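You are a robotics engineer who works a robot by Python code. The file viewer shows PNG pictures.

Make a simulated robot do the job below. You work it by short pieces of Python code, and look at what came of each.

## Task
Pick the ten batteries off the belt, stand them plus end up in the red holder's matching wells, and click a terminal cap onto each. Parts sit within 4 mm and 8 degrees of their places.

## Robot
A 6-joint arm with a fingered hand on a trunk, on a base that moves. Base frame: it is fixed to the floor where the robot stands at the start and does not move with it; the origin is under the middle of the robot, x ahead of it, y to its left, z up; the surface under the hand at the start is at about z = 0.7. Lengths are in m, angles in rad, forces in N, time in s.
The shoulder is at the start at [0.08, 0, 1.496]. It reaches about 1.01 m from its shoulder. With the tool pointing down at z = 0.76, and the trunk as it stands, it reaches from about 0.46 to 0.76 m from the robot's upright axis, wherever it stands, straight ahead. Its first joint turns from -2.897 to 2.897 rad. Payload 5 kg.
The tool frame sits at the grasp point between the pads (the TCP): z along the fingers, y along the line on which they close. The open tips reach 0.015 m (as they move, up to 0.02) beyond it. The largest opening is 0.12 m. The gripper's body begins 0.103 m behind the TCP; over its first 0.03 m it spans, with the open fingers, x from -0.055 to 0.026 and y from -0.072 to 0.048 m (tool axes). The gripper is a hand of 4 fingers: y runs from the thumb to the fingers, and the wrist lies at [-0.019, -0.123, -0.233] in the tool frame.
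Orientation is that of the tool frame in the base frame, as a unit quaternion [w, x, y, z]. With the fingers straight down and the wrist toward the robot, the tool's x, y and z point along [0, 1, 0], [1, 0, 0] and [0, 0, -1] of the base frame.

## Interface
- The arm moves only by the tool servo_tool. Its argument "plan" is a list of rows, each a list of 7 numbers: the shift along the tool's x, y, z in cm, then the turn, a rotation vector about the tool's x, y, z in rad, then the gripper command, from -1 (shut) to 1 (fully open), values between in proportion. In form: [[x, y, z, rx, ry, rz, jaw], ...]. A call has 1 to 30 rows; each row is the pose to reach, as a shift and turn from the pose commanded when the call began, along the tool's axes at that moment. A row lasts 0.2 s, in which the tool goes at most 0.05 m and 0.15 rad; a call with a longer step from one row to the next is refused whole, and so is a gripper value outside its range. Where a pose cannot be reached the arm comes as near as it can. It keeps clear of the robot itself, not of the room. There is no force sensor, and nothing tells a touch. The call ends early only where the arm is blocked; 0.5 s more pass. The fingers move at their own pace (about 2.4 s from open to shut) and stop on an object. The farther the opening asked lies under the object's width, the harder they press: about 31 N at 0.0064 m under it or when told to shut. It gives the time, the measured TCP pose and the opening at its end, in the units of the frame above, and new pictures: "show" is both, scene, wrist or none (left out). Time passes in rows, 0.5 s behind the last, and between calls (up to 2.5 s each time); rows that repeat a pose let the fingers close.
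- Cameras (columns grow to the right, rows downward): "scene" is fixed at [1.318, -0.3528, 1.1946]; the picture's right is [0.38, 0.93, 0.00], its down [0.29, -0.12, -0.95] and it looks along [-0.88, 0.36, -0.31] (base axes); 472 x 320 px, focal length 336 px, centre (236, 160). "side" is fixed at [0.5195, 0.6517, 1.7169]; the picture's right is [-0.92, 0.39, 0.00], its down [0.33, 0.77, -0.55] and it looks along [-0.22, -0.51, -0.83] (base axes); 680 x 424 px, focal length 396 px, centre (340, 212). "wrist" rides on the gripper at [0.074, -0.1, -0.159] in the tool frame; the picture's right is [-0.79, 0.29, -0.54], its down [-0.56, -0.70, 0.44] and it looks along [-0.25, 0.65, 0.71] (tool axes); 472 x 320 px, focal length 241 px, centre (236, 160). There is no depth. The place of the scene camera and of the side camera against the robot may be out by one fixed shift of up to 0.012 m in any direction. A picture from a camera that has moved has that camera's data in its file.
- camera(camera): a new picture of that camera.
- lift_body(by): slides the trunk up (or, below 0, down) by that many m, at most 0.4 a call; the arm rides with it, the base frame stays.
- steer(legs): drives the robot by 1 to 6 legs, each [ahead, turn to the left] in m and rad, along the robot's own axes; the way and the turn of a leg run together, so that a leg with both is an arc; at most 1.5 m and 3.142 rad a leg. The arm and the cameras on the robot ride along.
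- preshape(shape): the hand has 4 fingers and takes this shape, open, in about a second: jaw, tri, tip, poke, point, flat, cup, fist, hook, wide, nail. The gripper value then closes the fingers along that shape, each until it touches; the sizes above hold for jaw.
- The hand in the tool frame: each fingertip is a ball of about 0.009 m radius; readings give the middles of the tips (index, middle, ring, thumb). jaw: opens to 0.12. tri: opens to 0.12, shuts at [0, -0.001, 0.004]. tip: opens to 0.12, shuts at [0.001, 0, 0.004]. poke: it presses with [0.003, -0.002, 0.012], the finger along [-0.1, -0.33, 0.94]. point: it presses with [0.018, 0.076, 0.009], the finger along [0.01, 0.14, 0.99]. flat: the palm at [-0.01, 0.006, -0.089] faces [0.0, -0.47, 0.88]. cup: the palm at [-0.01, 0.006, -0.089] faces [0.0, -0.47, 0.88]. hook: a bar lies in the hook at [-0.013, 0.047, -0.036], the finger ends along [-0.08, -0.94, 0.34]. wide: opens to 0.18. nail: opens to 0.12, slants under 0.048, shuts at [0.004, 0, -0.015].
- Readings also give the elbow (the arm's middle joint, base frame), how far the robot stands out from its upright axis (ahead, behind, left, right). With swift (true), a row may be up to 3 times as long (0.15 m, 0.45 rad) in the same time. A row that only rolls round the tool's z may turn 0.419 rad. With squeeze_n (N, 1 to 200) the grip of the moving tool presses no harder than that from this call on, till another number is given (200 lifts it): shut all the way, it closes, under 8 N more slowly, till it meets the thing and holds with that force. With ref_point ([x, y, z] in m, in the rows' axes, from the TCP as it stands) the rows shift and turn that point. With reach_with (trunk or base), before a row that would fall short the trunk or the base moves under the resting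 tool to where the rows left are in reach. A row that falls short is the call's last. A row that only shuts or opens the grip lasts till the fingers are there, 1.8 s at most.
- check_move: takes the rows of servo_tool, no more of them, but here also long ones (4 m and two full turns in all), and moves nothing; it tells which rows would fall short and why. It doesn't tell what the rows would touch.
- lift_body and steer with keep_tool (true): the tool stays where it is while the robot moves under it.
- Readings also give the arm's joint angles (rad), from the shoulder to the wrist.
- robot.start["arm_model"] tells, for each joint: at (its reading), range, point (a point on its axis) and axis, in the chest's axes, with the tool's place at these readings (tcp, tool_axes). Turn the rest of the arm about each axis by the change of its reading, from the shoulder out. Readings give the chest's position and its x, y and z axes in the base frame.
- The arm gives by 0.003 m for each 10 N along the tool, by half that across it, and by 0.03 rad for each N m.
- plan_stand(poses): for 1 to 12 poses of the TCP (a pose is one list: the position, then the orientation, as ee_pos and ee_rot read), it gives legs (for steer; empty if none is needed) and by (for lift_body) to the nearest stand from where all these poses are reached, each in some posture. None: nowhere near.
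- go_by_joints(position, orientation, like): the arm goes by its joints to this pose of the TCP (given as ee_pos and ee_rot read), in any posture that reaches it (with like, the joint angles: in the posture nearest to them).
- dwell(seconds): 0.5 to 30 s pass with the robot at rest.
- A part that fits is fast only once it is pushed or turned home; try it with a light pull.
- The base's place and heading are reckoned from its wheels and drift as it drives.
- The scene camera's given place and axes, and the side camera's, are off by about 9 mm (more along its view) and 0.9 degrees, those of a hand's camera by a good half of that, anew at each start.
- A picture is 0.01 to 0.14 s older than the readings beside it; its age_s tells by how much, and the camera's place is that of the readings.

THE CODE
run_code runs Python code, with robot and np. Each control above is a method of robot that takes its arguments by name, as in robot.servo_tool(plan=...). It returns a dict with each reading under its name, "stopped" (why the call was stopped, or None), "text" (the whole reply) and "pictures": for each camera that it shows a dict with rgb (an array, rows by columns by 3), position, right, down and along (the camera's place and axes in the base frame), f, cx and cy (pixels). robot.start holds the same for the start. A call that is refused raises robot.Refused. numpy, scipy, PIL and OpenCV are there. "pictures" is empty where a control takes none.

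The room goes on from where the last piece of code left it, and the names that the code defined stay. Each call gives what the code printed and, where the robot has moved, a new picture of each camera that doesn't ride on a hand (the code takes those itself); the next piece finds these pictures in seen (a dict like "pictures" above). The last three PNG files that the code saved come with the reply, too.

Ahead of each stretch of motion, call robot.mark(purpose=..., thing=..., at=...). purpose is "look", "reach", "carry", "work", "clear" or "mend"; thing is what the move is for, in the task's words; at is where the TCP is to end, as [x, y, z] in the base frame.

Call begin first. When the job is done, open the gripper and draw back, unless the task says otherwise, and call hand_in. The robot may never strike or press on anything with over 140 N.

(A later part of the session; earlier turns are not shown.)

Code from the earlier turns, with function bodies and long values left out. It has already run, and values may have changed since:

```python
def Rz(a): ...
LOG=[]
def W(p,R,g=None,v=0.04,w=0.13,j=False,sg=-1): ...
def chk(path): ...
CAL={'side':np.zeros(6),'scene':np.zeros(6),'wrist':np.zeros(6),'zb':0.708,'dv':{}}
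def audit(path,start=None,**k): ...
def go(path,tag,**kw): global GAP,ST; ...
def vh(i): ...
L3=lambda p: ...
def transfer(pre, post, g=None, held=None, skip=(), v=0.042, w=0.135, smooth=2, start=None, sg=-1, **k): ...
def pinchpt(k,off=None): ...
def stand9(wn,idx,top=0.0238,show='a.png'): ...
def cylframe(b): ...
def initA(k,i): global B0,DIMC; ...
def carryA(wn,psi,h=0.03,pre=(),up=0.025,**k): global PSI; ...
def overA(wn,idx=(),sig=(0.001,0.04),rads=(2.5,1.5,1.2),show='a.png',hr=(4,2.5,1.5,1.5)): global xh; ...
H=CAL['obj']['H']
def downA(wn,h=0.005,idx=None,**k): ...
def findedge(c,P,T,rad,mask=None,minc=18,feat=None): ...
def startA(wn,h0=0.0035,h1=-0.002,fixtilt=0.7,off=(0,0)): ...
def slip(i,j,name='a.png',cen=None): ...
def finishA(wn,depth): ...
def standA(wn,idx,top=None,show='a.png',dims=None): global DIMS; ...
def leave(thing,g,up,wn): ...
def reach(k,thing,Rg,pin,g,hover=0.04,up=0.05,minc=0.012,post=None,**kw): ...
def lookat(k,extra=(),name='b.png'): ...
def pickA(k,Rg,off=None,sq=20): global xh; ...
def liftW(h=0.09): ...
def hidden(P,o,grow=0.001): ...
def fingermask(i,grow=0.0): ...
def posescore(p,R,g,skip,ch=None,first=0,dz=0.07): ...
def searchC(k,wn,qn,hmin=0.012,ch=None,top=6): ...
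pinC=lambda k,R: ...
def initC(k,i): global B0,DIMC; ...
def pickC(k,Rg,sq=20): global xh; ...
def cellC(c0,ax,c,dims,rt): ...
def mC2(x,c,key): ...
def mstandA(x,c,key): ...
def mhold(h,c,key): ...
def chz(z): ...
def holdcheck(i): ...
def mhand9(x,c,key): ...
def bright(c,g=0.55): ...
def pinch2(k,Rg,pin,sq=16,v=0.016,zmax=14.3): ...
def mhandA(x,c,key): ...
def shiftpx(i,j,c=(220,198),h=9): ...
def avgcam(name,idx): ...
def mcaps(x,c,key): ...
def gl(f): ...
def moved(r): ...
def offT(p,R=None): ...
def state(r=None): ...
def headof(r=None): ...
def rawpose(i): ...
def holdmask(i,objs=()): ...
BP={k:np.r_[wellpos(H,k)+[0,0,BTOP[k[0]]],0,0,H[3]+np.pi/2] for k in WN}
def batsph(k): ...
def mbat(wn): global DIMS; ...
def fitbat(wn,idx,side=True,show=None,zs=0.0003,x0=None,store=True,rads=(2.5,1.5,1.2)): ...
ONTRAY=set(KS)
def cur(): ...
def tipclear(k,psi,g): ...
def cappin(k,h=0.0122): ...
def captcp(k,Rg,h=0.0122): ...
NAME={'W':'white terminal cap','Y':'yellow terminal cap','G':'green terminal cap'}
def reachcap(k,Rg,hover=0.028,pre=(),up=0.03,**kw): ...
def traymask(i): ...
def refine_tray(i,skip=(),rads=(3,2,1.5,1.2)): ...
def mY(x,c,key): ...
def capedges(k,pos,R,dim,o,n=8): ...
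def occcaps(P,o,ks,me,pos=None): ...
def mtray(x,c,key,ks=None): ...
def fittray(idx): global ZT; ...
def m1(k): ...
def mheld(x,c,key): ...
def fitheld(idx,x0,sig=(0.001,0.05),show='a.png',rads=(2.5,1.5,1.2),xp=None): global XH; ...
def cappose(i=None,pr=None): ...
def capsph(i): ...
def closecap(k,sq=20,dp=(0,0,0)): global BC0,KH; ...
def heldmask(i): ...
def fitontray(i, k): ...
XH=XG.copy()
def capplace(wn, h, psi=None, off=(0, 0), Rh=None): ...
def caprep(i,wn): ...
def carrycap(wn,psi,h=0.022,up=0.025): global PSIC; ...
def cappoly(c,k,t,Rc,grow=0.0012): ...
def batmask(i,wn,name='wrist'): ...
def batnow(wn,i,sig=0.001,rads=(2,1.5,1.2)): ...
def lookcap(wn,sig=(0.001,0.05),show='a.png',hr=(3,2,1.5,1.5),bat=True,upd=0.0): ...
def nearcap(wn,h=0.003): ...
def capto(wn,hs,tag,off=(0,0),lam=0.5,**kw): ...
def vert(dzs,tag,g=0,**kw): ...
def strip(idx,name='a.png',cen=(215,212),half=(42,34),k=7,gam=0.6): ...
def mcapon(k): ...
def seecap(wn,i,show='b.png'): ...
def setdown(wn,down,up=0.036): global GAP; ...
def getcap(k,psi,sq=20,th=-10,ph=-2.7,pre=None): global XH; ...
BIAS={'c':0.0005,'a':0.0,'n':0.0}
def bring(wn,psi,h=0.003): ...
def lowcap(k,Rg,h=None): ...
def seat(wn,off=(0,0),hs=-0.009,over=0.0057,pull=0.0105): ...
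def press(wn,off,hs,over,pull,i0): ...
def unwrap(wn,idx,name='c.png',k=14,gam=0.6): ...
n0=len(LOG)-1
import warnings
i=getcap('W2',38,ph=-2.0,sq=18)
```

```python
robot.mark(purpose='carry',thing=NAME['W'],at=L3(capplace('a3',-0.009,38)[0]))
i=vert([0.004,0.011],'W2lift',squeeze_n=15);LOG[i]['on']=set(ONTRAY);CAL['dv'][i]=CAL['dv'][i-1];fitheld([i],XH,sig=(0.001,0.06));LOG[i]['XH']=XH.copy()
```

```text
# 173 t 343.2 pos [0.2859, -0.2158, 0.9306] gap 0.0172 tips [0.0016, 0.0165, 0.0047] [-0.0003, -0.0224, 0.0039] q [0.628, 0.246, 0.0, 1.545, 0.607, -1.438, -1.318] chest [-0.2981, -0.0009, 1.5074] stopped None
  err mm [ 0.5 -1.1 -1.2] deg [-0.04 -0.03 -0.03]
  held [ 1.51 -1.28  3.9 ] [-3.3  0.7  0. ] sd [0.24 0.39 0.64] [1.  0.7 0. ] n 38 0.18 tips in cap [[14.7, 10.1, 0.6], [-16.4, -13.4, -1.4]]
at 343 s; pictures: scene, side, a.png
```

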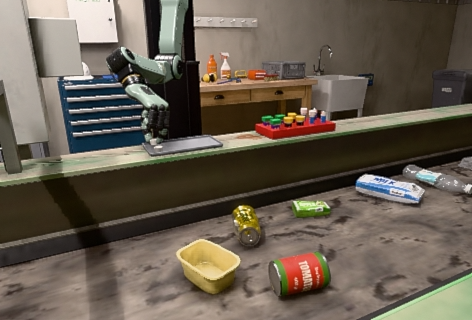

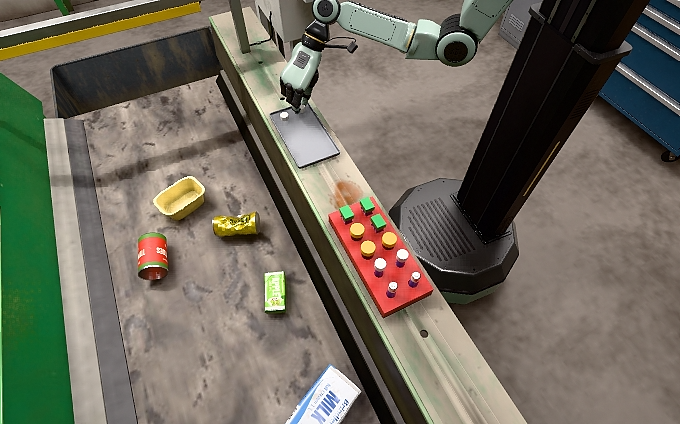

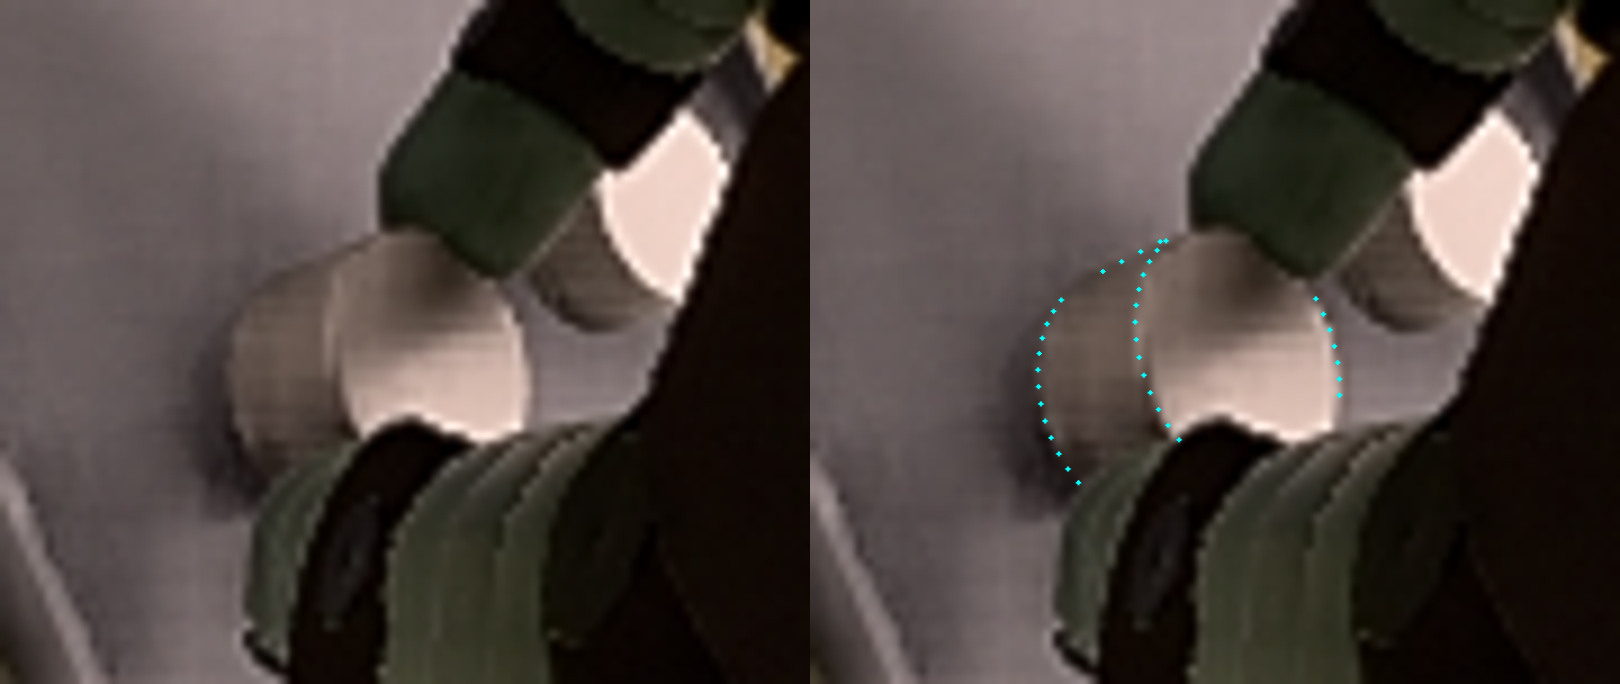

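```python
def carrycap(wn,psi,h=0.022,up=0.025,lifted=False,**kw):
    global PSIC
    PSIC=psi;hd_=np.array([np.r_[XH[:3]+[0,0,0.002],0.014]]);pp,Rp=capplace(wn,h,psi);p,R=cur()[:2]
    pre=[W(p+[0,0,0.032],R,v=0.02)] if lifted else [W(p+[0,0,0.010],R,v=0.008),W(p+[0,0,0.042],R,v=0.025)]
    pa=transfer(pre,[W(pp+[0,0,up],Rp),W(pp,Rp,v=0.02)],held=hd_);Q,wst=audit(pa,held=hd_,skip=('tray','ledge'));assert chk(pa) and min(v[0] for v in wst.values())>0.003
    robot.mark(purpose='carry',thing=NAME[KH[0]],at=L3(capplace(wn,-0.010,psi)[0]));d=go(pa,wn+'capover',**kw);d['lam']=0.2;return len(LOG)-1
def bring(wn,psi,h=0.003,**kw):
    i=carrycap(wn,psi,**kw);e=lookcap(wn,show=None,upd=0.4)
    if np.abs(XH[:3]-LOG[i-1]['XH'][:3]).max()>0.0025 or np.abs(XH[3:]).max()>0.15: print('CHECK');lookcap(wn);return
    BP[wn][:3]+=Rz(H[3])[:,0]*BIAS[wn[0]]
    nearcap(wn,h);return lookcap(wn,sig=(0.0004,0.02))
BIAS['a']=0.0
e=bring('a3',38,h=0.0035,lifted=True,squeeze_n=16)
```

```text
rows 20 q end [-0.75  0.27  1.74 -0.17 -1.29  0.03] lim margin [2.11 1.34 0.66 2.26 0.42 1.69] min|q6| 1.29 max dq [0.1  0.02 0.06 0.07 0.05 0.09]
  close: {('hand', 'bat_a3'): (0.013, 19)}
  check: every row is in reach
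# 174 t 347.7 pos [0.2415, 0.403, 1.0093] gap 0.0151 tips [0.0016, 0.0165, 0.0047] [-0.0003, -0.0224, 0.0039] q [-0.75, 0.272, 0.0, 1.731, -0.166, -1.288, 0.035] chest [-0.298, -0.0006, 1.5074] stopped None
  err mm [ 0.2  2.  -0.3] deg [0.25 0.11 0.07]
  camfit 174 [ 0.   0.1  0.9 -0.5  0.4  0.6] 62 0.06
  held [ 0.42 -1.41  4.22] [ 0.6  1.4 -0. ] sd [0.26 0.43 0.71] [0.8 0.7 0. ] n 37 0.15 tips in cap [[14.1, 11.1, 0.2], [-16.9, -12.5, -0.6]]
  battery now - before mm [-0.1   0.33 -0.  ] yaw 0.0 sd [0.17 0.11] n 39 0.42
  rim-top mm [ 1.19  1.4  20.92] tilt [ 0.7 -4.2] yaw 
rows 4 q end [-0.78  0.28  1.68 -0.24 -1.28  0.04] lim margin [2.08 1.43 0.85 2.62 0.72 2.96] min|q6| 1.28 max dq [0.02 0.01 0.03 0.04 0.01 0.  ]
  close: {('hand', 'bat_a4'): (0.027, 3), ('hand', 'bat_a1'): (0.028, 3)}
  check: every row is in reach
# 175 t 348.8 pos [0.2409, 0.4022, 0.993] gap 0.0152 tips [0.0016, 0.0165, 0.0047] [-0.0003, -0.0224, 0.0039] q [-0.785, 0.281, 0.0, 1.676, -0.246, -1.279, 0.045] chest [-0.298, -0.0008, 1.5074] stopped None
  err mm [0.1 1.  1.2] deg [-0.13 -0.19  0.1 ]
  camfit 175 [ 0.2  0.1  0.2 -0.3  0.5  0.7] 63 0.08
  held [ 0.35 -1.57  4.36] [ 1.   1.5 -0. ] sd [0.13 0.22 0.31] [0.6 0.5 0. ] n 38 0.09 tips in cap [[14.2, 11.2, 0.2], [-16.8, -12.3, -0.4]]
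  battery now - before mm [-0.   -0.04  0.  ] yaw 0.0 sd [0.2  0.13] n 24 0.21
  rim-top mm [0.33 0.31 3.91] tilt [-0.1 -0.3] yaw
at 349 s; pictures: scene, side, a.png
```

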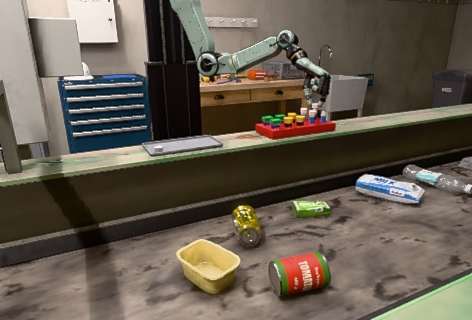

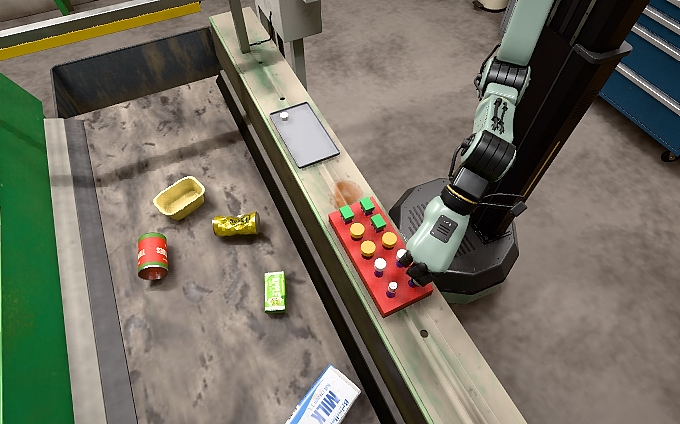

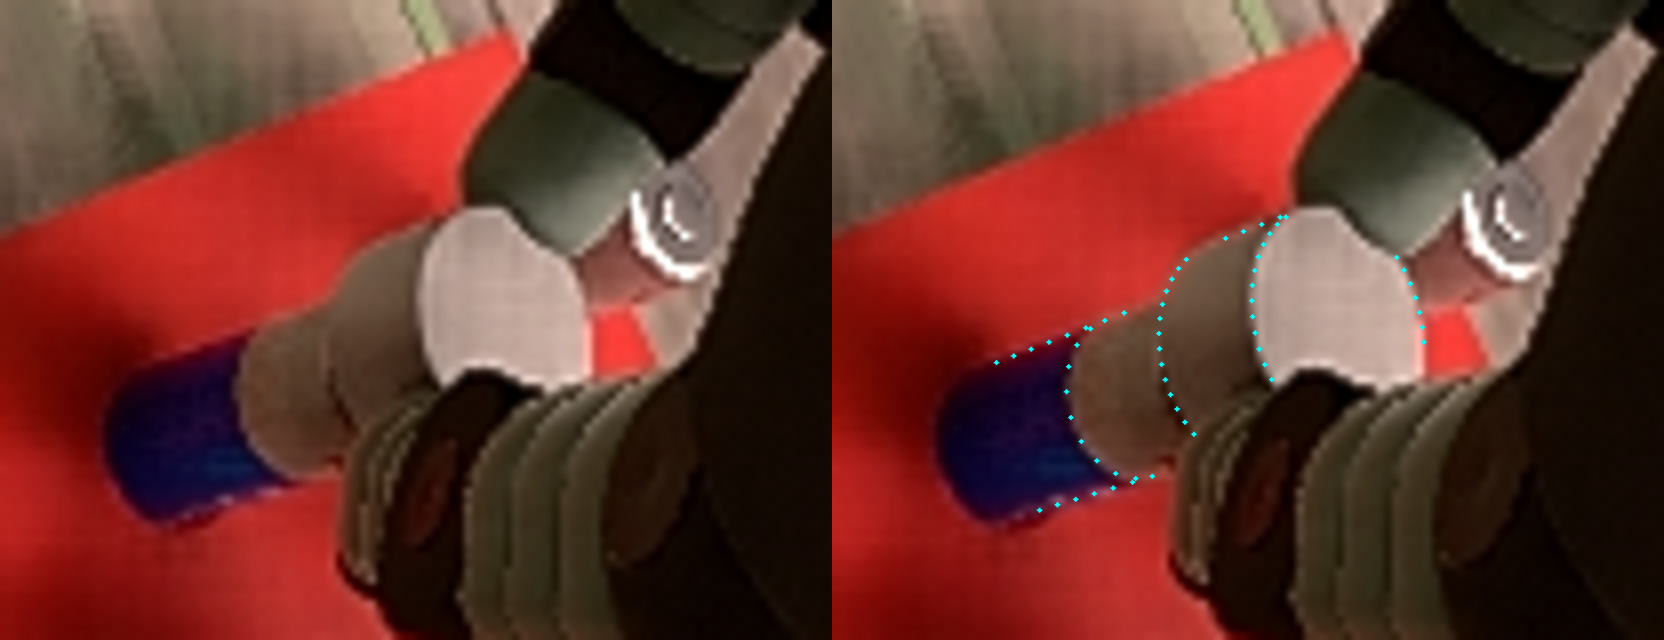

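```python
n0=len(LOG)-1;i=seat('a3',off=(0,0),hs=-0.0088,over=0.0058,pull=0.0108)
unwrap('a3',list(range(n0,len(LOG))),k=13)
```

```text
# 176 t 349.9 pos [0.2419, 0.4016, 0.9848] gap 0.0164 tips [0.0016, 0.0165, 0.0047] [-0.0009, -0.0219, 0.0025] q [-0.785, 0.274, 0.0, 1.66, -0.248, -1.258, 0.051] chest [-0.298, -0.0007, 1.5074] stopped None
  err mm [0.  0.5 1.9] deg [-0.1  -0.12  0.03]
  camfit 176 [ 0.1  0.1  0.5 -0.1  0.6  1. ] 62 0.09
  held [-0.25 -1.51  4.17] [-1.1  1.2 -0. ] sd [0.25 0.43 0.66] [0.8 0.6 0. ] n 38 0.1 tips in cap [[13.9, 11.7, 0.3], [-16.6, -11.9, 0.5]]
  rim-top mm [ 0.54 -1.01 -3.83] tilt [-0.4  1.9] yaw 
  shift in hand [-0.6  0.1 -0.2] [-2.2 -0.3  0. ] hand over aim 0.9
# 177 t 351.2 pos [0.2405, 0.4032, 0.9783] gap 0.0162 tips [0.002, 0.0157, 0.0046] [-0.0003, -0.0205, 0.0039] q [-0.785, 0.272, 0.0, 1.639, -0.25, -1.234, 0.058] chest [-0.2976, -0.002, 1.5087] stopped None
  err mm [ 0.9 -0.   4.8] deg [ 0.01 -0.15 -0.05]
  camfit 177 [ 0.   0.1 -0.1  0.1  0.4  1.2] 60 0.15
  held [-0.61 -1.45  2.17] [ 1.3  1.9 -0. ] sd [0.42 0.71 1.08] [0.8 0.7 0. ] n 33 0.12 tips in cap [[13.0, 11.5, -2.1], [-15.5, -10.8, -2.7]]
  rim-top mm [ 0.69 -0.32 -8.95] tilt [ 0.3 -0.5] yaw 
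  hand over aim 3.6
# 178 t 352.3 pos [0.2406, 0.4015, 0.9847] gap 0.0156 tips [0.0017, 0.016, 0.0049] [-0.0001, -0.021, 0.0037] q [-0.784, 0.272, 0.0, 1.662, -0.246, -1.258, 0.051] chest [-0.2974, -0.0016, 1.508] stopped None
  err mm [-0.6 -0.6 -3.1] deg [-0.01  0.13  0.07]
  camfit 178 [ 0.1  0.1  0.4 -0.1  0.   0.7] 63 0.08
  held [ 1.29 -3.3   1.26] [ 0.7  2.2 -0. ] sd [0.51 0.91 1.34] [0.9 0.8 0. ] n 37 0.25 tips in cap [[16.2, 10.8, -2.5], [-13.4, -11.5, -3.1]]
  rim-top mm [-2.67 -0.41 -1.52] tilt [ 0.7 -0. ] yaw 
  lifted mm 7.4
at 352 s; pictures: scene, side, b.png, a.png, c.png
```

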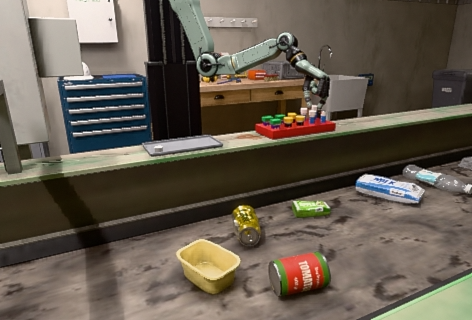

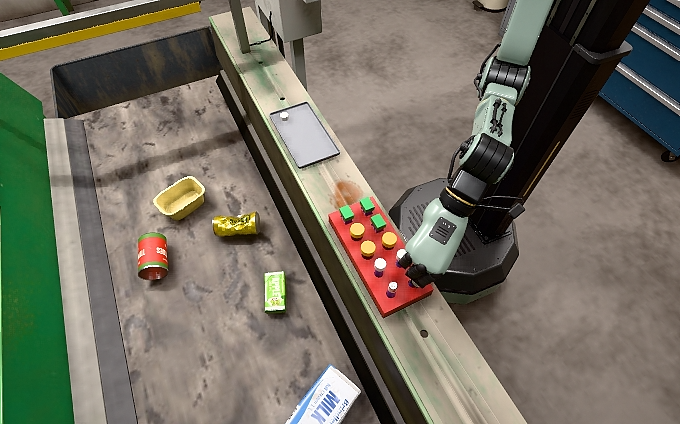

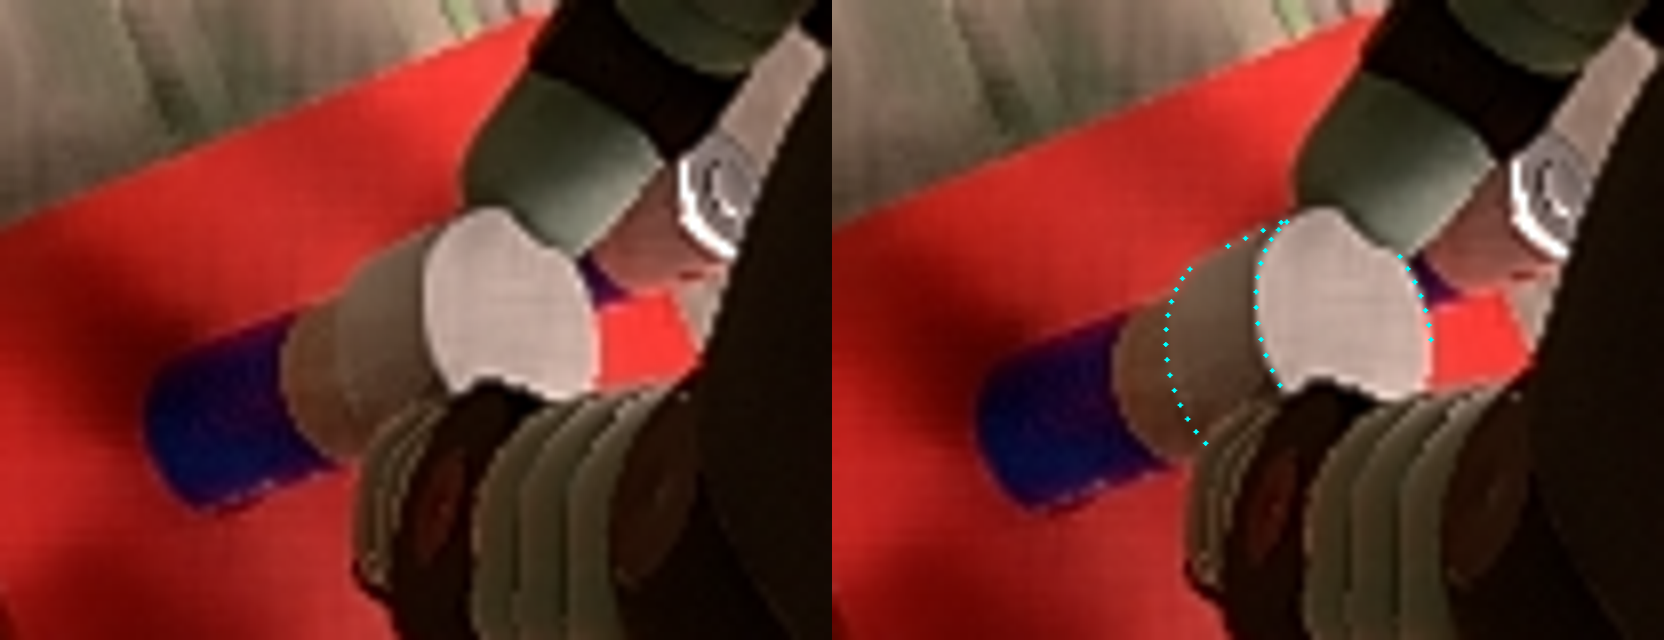

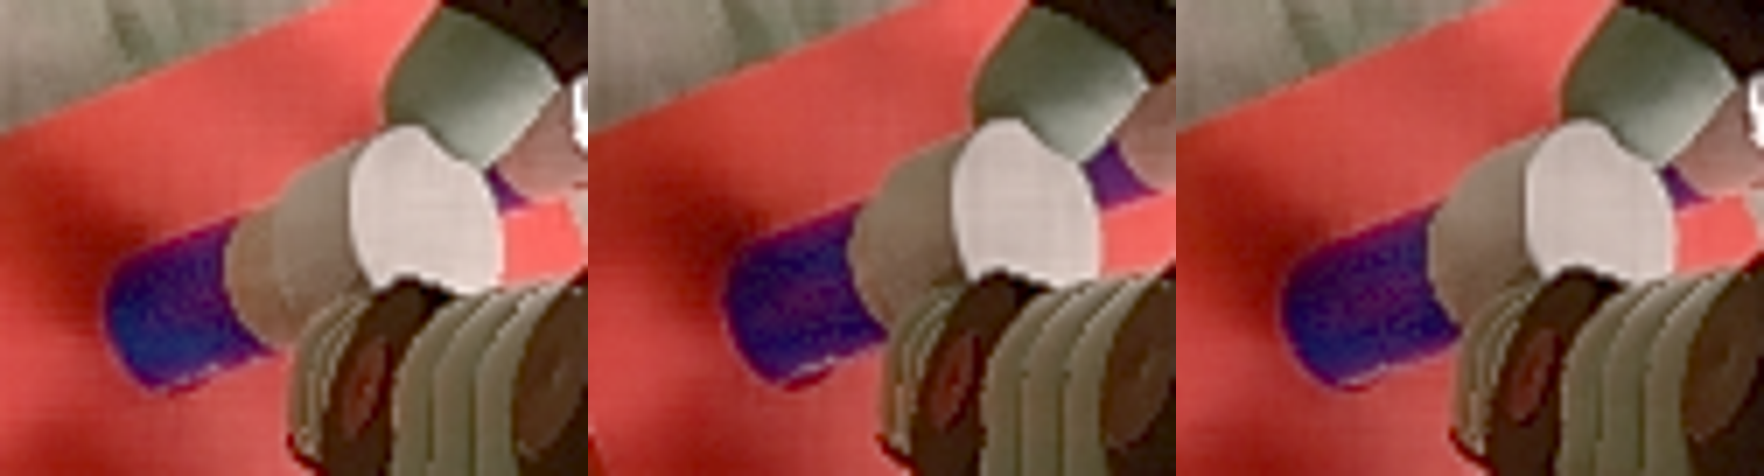

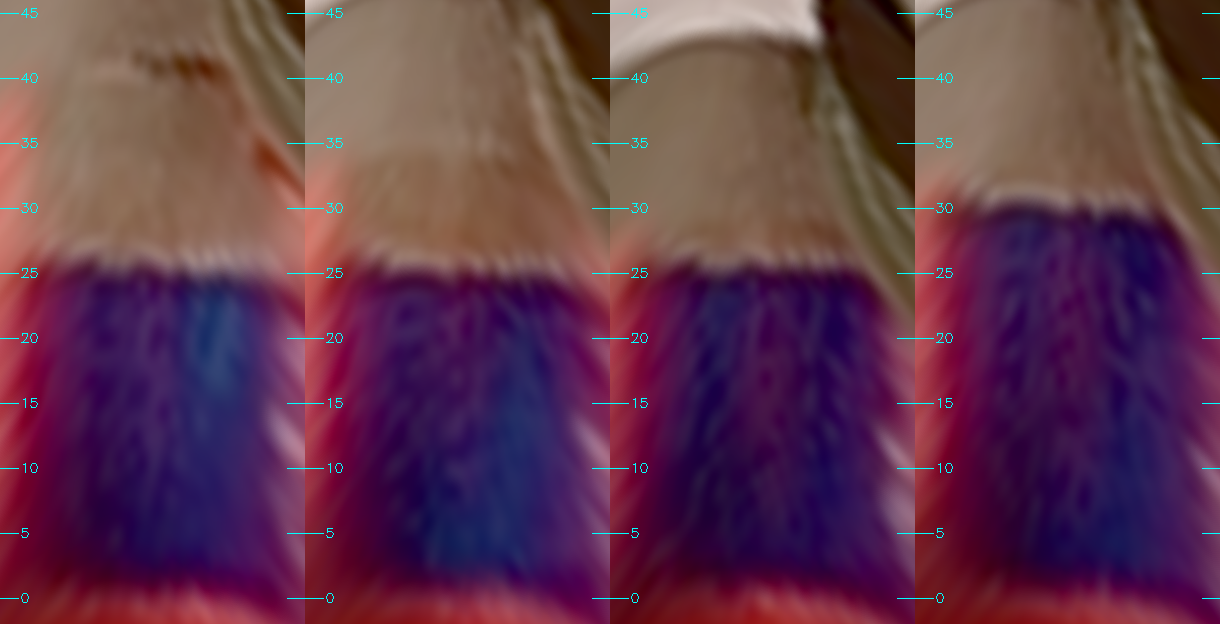

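```python
i=setdown('a3',0.0052)
fitbat('a4',[87,97,107,152,159,163,169,174,i],zs=0.0002)
i=getcap('W1',38,ph=-2.0,sq=16)
```

```text
# 179 t 353.1 pos [0.2409, 0.4022, 0.9805] gap 0.0155 tips [0.0017, 0.016, 0.0049] [-0.0001, -0.021, 0.0037] q [-0.785, 0.272, 0.0, 1.648, -0.25, -1.244, 0.056] chest [-0.2975, -0.0016, 1.508] stopped None
  err mm [-0.1  0.6  1.6] deg [-0.03 -0.03 -0.01]
  check: every row is in reach
# 180 t 355.5 pos [0.2395, 0.4028, 1.0169] gap 0.0277 tips [0.0003, 0.025, 0.0049] [0.0005, -0.027, 0.0035] q [-0.787, 0.293, 0.0, 1.73, -0.243, -1.344, 0.031] chest [-0.2975, -0.0016, 1.508] stopped None
  err mm [-1.9  0.7  1.6] deg [0.07 0.01 0.07]
  camfit 180 [ 0.  -0.1  0.3  0.   0.4  0.8] 66 0.09
  a3 cap top - well mm [-0.7  0.2 46.6] over battery top 6.1 tilt [1.1 1.6] yaw 0.0 sd [0.5 0.1 0.7]
a4 top-well mm [-0.9  -0.22 40.81] tilt [-0.1  0.7] yaw 0.0 sd [0.11 0.06 0.11] [(87, 47, 0.19), (97, 47, 0.19), (107, 47, 0.36), (152, 47, 0.26), (159, 47, 0.21), (163, 47, 0.37), (169, 47, 0.35), (180, 47, 0.3), (79, 47, 0.46)]
tip room None
rows 19 q end [ 0.57  0.35  1.44  0.59 -1.41 -1.27] lim margin [2.1  1.4  0.69 2.28 0.43 1.73] min|q6| 1.34 max dq [0.09 0.02 0.06 0.06 0.07 0.08]
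  close: {('hand', 'ledge'): (0.034, 18), ('hand', 'tray'): (0.016, 18), ('hand', 'bat_a3'): (0.029, 0), ('hand', 'bat_a1'): (0.034, 1)}
  check: every row is in reach
# 181 t 359.7 pos [0.3353, -0.2113, 0.948] gap 0.0327 tips [0.0014, 0.0248, 0.0048] [0.0005, -0.027, 0.0035] q [0.567, 0.353, 0.0, 1.436, 0.586, -1.405, -1.265] chest [-0.2975, -0.0021, 1.508] stopped None
  err mm [ 0.1 -1.3 -0.1] deg [ 0.15  0.17 -0.2 ]
  camfit 181 [ 0.  -0.  -0.   0.4 -0.6 -0.2] 41 0.1
  cap moved [ 0.01 -0.02 -0.  ] 0.0
  check: every row is in reach
# 182 t 360.9 pos [0.3358, -0.2097, 0.9224] gap 0.0328 tips [0.0014, 0.0248, 0.0048] [0.0005, -0.027, 0.0035] q [0.565, 0.34, 0.0, 1.377, 0.597, -1.339, -1.309] chest [-0.2977, -0.0017, 1.508] stopped None
  err mm [0.4 0.6 1.8] deg [ 0.03 -0.24 -0.14]
  camfit 182 [-0.1  0.   0.   0.6 -0.3 -0. ] 32 0.21
  tips about cap (along, across, over floor) [[25.9, 1.5, 14.1], [-25.9, 1.0, 13.6]]
# 183 t 362.9 pos [0.335, -0.209, 0.9204] gap 0.0164 tips [0.0033, 0.0163, 0.0048] [-0.0008, -0.0209, 0.003] q [0.564, 0.342, 0.0, 1.375, 0.595, -1.337, -1.311] chest [-0.2985, -0.0013, 1.5079] stopped None
  err mm [0.  0.5 1. ] deg [-0.16 -0.15  0.02]
  prior [-1.01 -0.86  3.47]
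  held [-0.89 -1.36  3.64] [-1.3 -0.4 -0. ] sd [0.26 0.44 0.67] [0.9 0.8 0. ] n 36 0.14 tips in cap [[12.3, 13.3, -1.0], [-16.2, -10.9, -0.2]]
  tips over floor [12.6, 13.7]
  on tray [-0.8  -1.54  3.41] [-1.  -0.4  0. ]
at 363 s; pictures: scene, side, b.png, a.png
```

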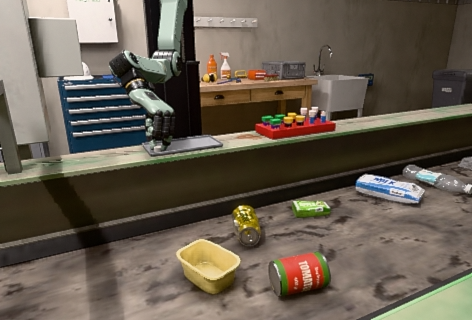

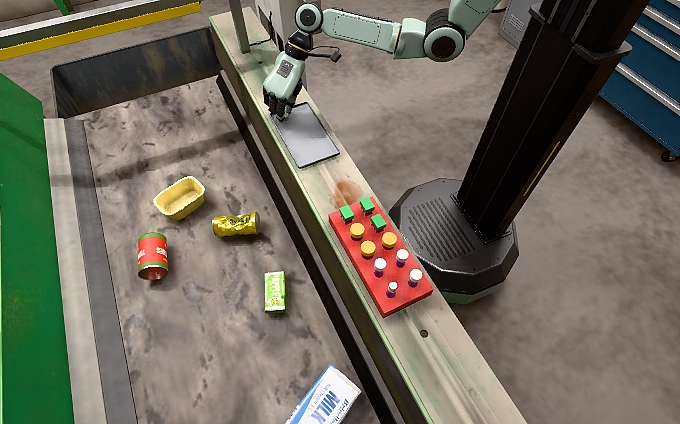

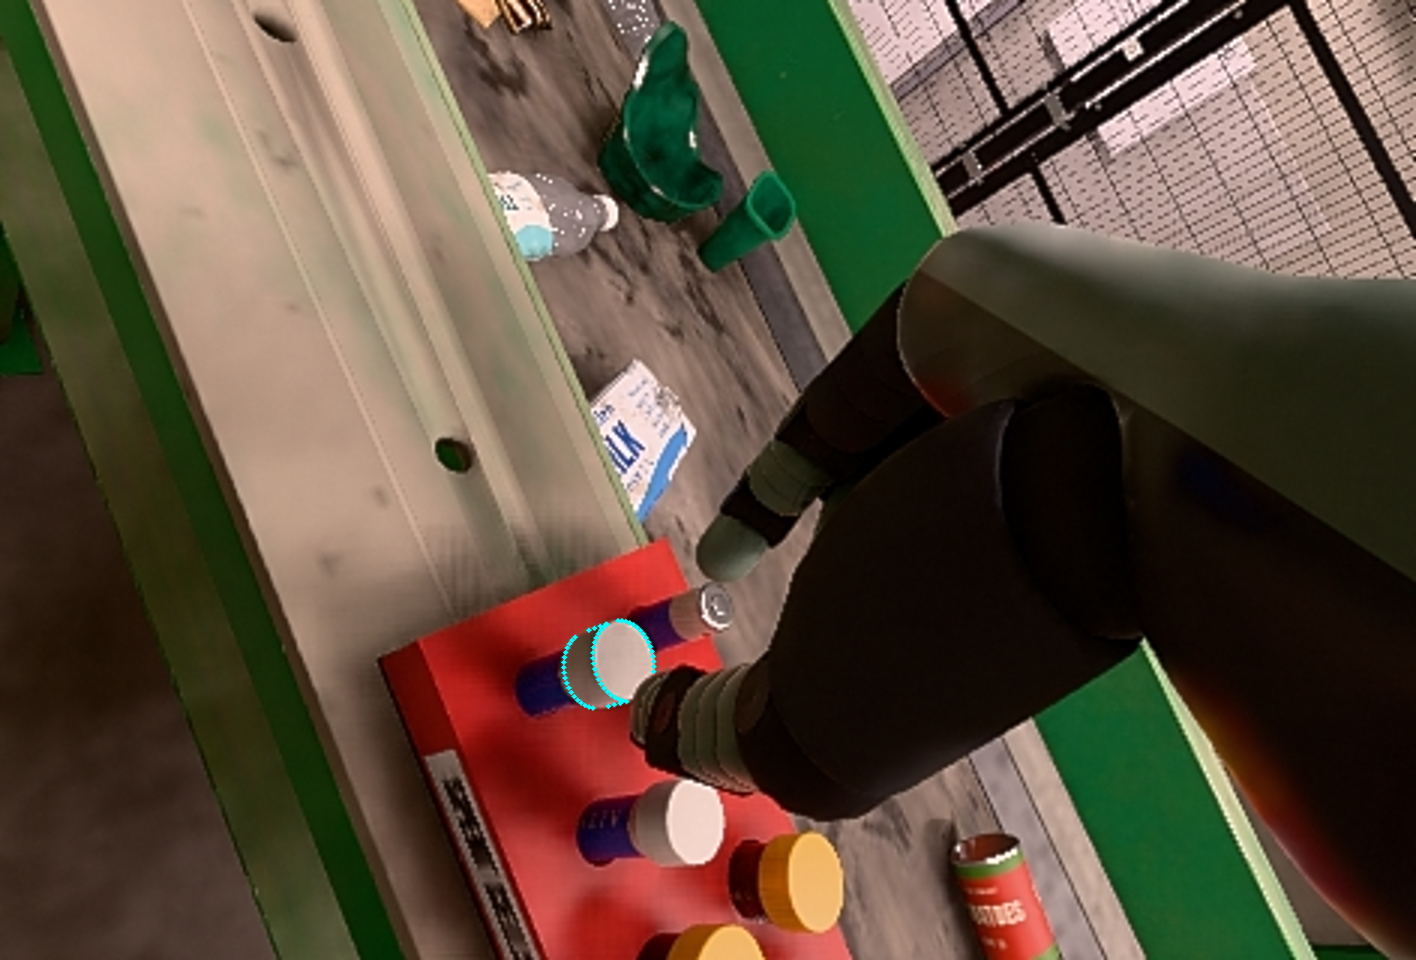

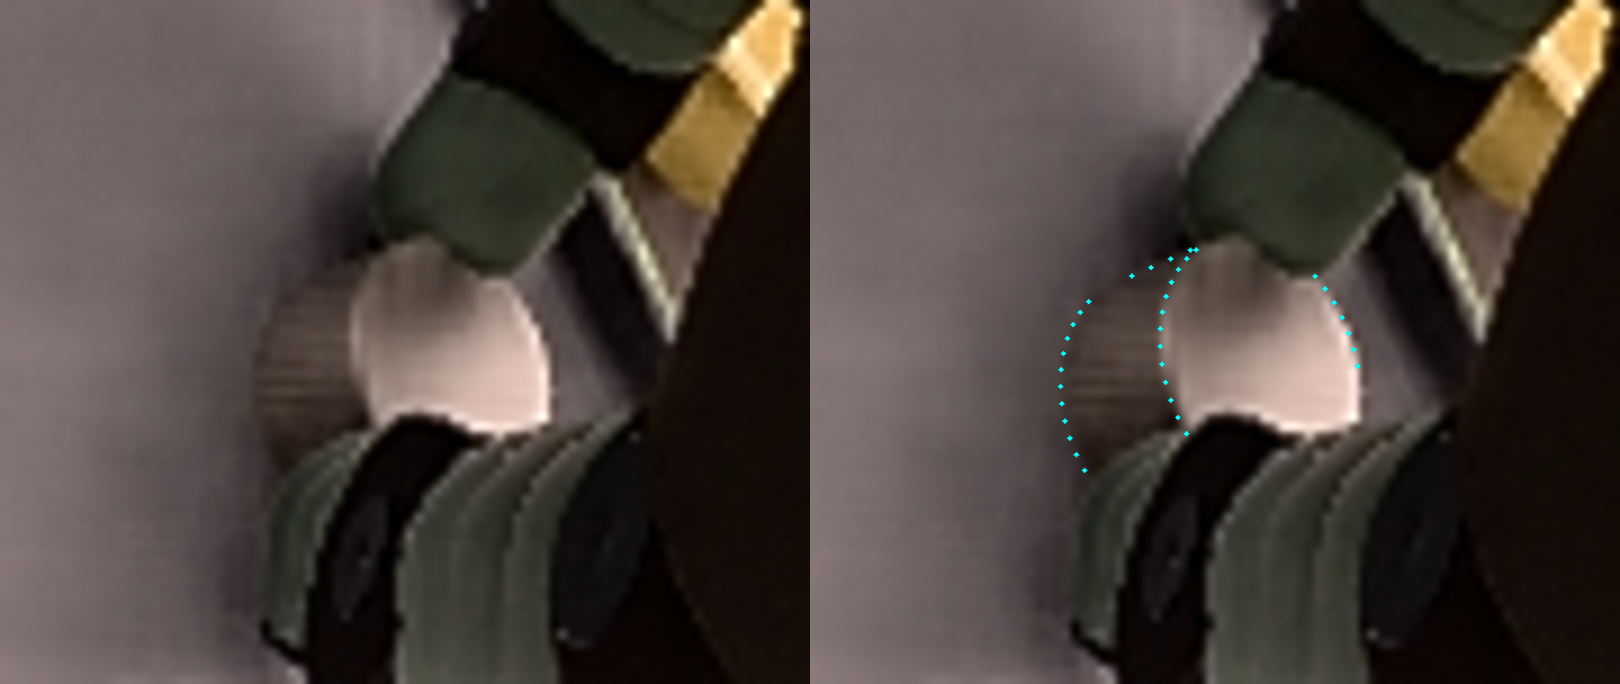

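```python
XH[3]+=0.05;LOG[-1]['XH']=XH.copy()
e=bring('a4',38,h=0.0035)
```

```text
rows 21 q end [-0.71  0.41  1.54 -0.2  -1.29 -0.03] lim margin [2.15 1.47 0.84 2.27 0.47 1.69] min|q6| 1.29 max dq [0.09 0.02 0.06 0.06 0.05 0.09]
  close: {('hand', 'bat_a4'): (0.013, 20), ('hand', 'bat_a3'): (0.033, 20)}
  check: every row is in reach
# 184 t 367.5 pos [0.2942, 0.4075, 1.0079] gap 0.019 tips [0.0024, 0.0161, 0.005] [0.0002, -0.0206, 0.0032] q [-0.716, 0.414, 0.0, 1.527, -0.197, -1.292, -0.026] chest [-0.298, -0.0011, 1.5079] stopped None
  err mm [-0.5  1.8 -1.6] deg [-0.16  0.33  0.09]
  camfit 184 [ 0.7  0.  -0.9  0.3  1.4  0.3] 37 0.16
  held [-1.64 -1.34  3.58] [1.4 2.1 0. ] sd [0.27 0.45 0.69] [0.8 0.6 0. ] n 32 0.1 tips in cap [[12.3, 13.0, -1.3], [-16.9, -9.4, -1.1]]
  battery now - before mm [ 0.17 -0.1   0.01] yaw 0.0 sd [0.19 0.11] n 39 0.28
  rim-top mm [-0.95 -0.28 20.17] tilt [2.9 0.6] yaw 
rows 4 q end [-0.73  0.37  1.52 -0.23 -1.21 -0.  ] lim margin [2.14 1.53 1.03 2.63 0.73 2.98] min|q6| 1.21 max dq [0.01 0.02 0.01 0.02 0.05 0.01]
  close: {('hand', 'bat_a2'): (0.028, 3), ('hand', 'bat_a3'): (0.021, 3)}
  check: every row is in reach
# 185 t 368.6 pos [0.2938, 0.4063, 0.9926] gap 0.019 tips [0.0024, 0.0161, 0.005] [0.0002, -0.0206, 0.0032] q [-0.728, 0.372, 0.0, 1.527, -0.232, -1.201, -0.003] chest [-0.298, -0.0012, 1.5079] stopped None
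  err mm [-0.6  0.7  1.5] deg [ 0.1  -0.25  0.21]
  camfit 185 [ 0.4  0.  -0.1  0.2  1.   0.2] 36 0.11
  held [-1.64 -1.33  3.62] [1.4 2.4 0. ] sd [0.15 0.24 0.32] [0.7 0.5 0. ] n 32 0.17 tips in cap [[12.3, 13.0, -1.2], [-16.9, -9.4, -1.1]]
  battery now - before mm [ 0.25 -0.11  0.01] yaw 0.0 sd [0.22 0.12] n 25 0.2
  rim-top mm [-0.78 -0.26  4.73] tilt [ 0.1 -0.1] yaw
at 369 s; pictures: scene, side, a.png
```

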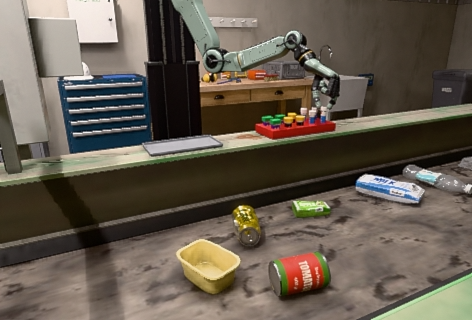

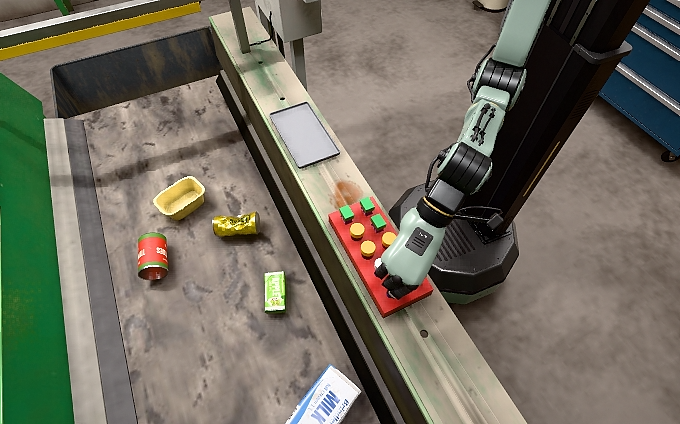

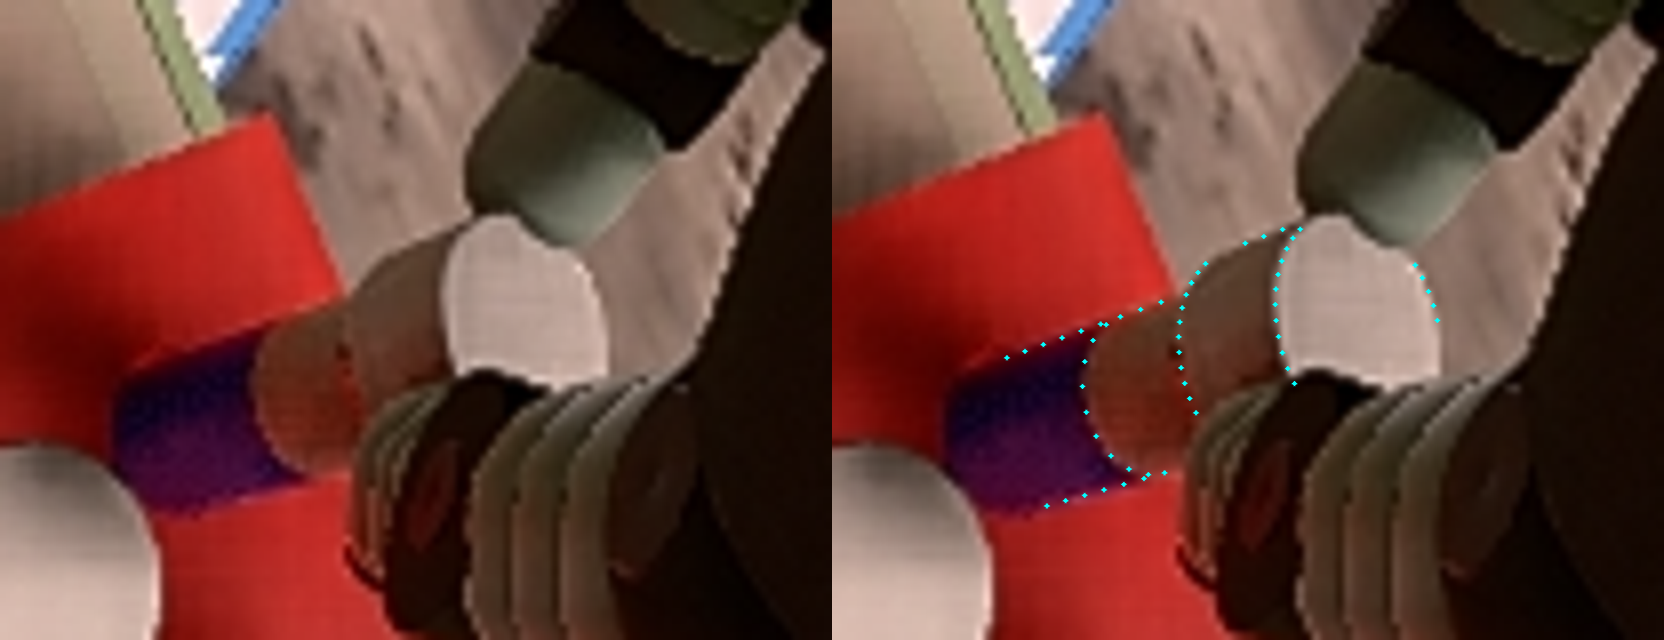

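```python
import inspect
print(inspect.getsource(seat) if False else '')
LOG[-1]['lam']=0.3; n0=len(LOG)-1
i=seat('a4',off=(0.0002,-0.0001),hs=-0.0088,over=0.0058,pull=0.0108)
unwrap('a4',list(range(n0,len(LOG))),k=13)
```

```text
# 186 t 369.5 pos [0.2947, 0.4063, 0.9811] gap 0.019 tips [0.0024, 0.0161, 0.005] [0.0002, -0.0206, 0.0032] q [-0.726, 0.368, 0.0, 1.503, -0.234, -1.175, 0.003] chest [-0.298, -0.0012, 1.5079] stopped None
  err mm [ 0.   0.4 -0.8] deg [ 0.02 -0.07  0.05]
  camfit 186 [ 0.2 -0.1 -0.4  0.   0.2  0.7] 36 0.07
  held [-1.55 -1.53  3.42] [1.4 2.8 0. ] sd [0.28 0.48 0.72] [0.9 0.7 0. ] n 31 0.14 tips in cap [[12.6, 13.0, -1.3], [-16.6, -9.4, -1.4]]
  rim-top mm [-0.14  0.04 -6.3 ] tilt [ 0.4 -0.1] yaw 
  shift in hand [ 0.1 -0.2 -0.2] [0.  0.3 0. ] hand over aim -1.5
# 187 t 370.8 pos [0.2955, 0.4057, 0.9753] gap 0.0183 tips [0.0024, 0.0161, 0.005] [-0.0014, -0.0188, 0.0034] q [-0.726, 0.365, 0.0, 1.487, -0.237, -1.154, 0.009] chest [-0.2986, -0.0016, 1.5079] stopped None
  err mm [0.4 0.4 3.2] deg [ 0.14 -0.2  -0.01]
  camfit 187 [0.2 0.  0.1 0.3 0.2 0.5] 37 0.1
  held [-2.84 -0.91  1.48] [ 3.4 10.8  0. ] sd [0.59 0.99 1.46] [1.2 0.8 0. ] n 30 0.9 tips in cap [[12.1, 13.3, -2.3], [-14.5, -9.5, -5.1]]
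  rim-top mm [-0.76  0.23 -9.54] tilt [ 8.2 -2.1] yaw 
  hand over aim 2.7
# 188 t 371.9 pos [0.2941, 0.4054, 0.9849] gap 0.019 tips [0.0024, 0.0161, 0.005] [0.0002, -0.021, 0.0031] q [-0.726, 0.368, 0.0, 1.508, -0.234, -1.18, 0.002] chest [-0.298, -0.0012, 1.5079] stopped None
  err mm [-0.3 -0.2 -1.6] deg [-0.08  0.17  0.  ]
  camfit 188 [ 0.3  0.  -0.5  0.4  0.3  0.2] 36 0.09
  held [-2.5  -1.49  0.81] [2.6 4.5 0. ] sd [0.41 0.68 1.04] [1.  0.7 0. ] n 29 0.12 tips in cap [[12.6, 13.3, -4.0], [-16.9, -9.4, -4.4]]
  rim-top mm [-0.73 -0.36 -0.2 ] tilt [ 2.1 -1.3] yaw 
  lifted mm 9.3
at 372 s; pictures: scene, side, b.png, a.png, c.png
```

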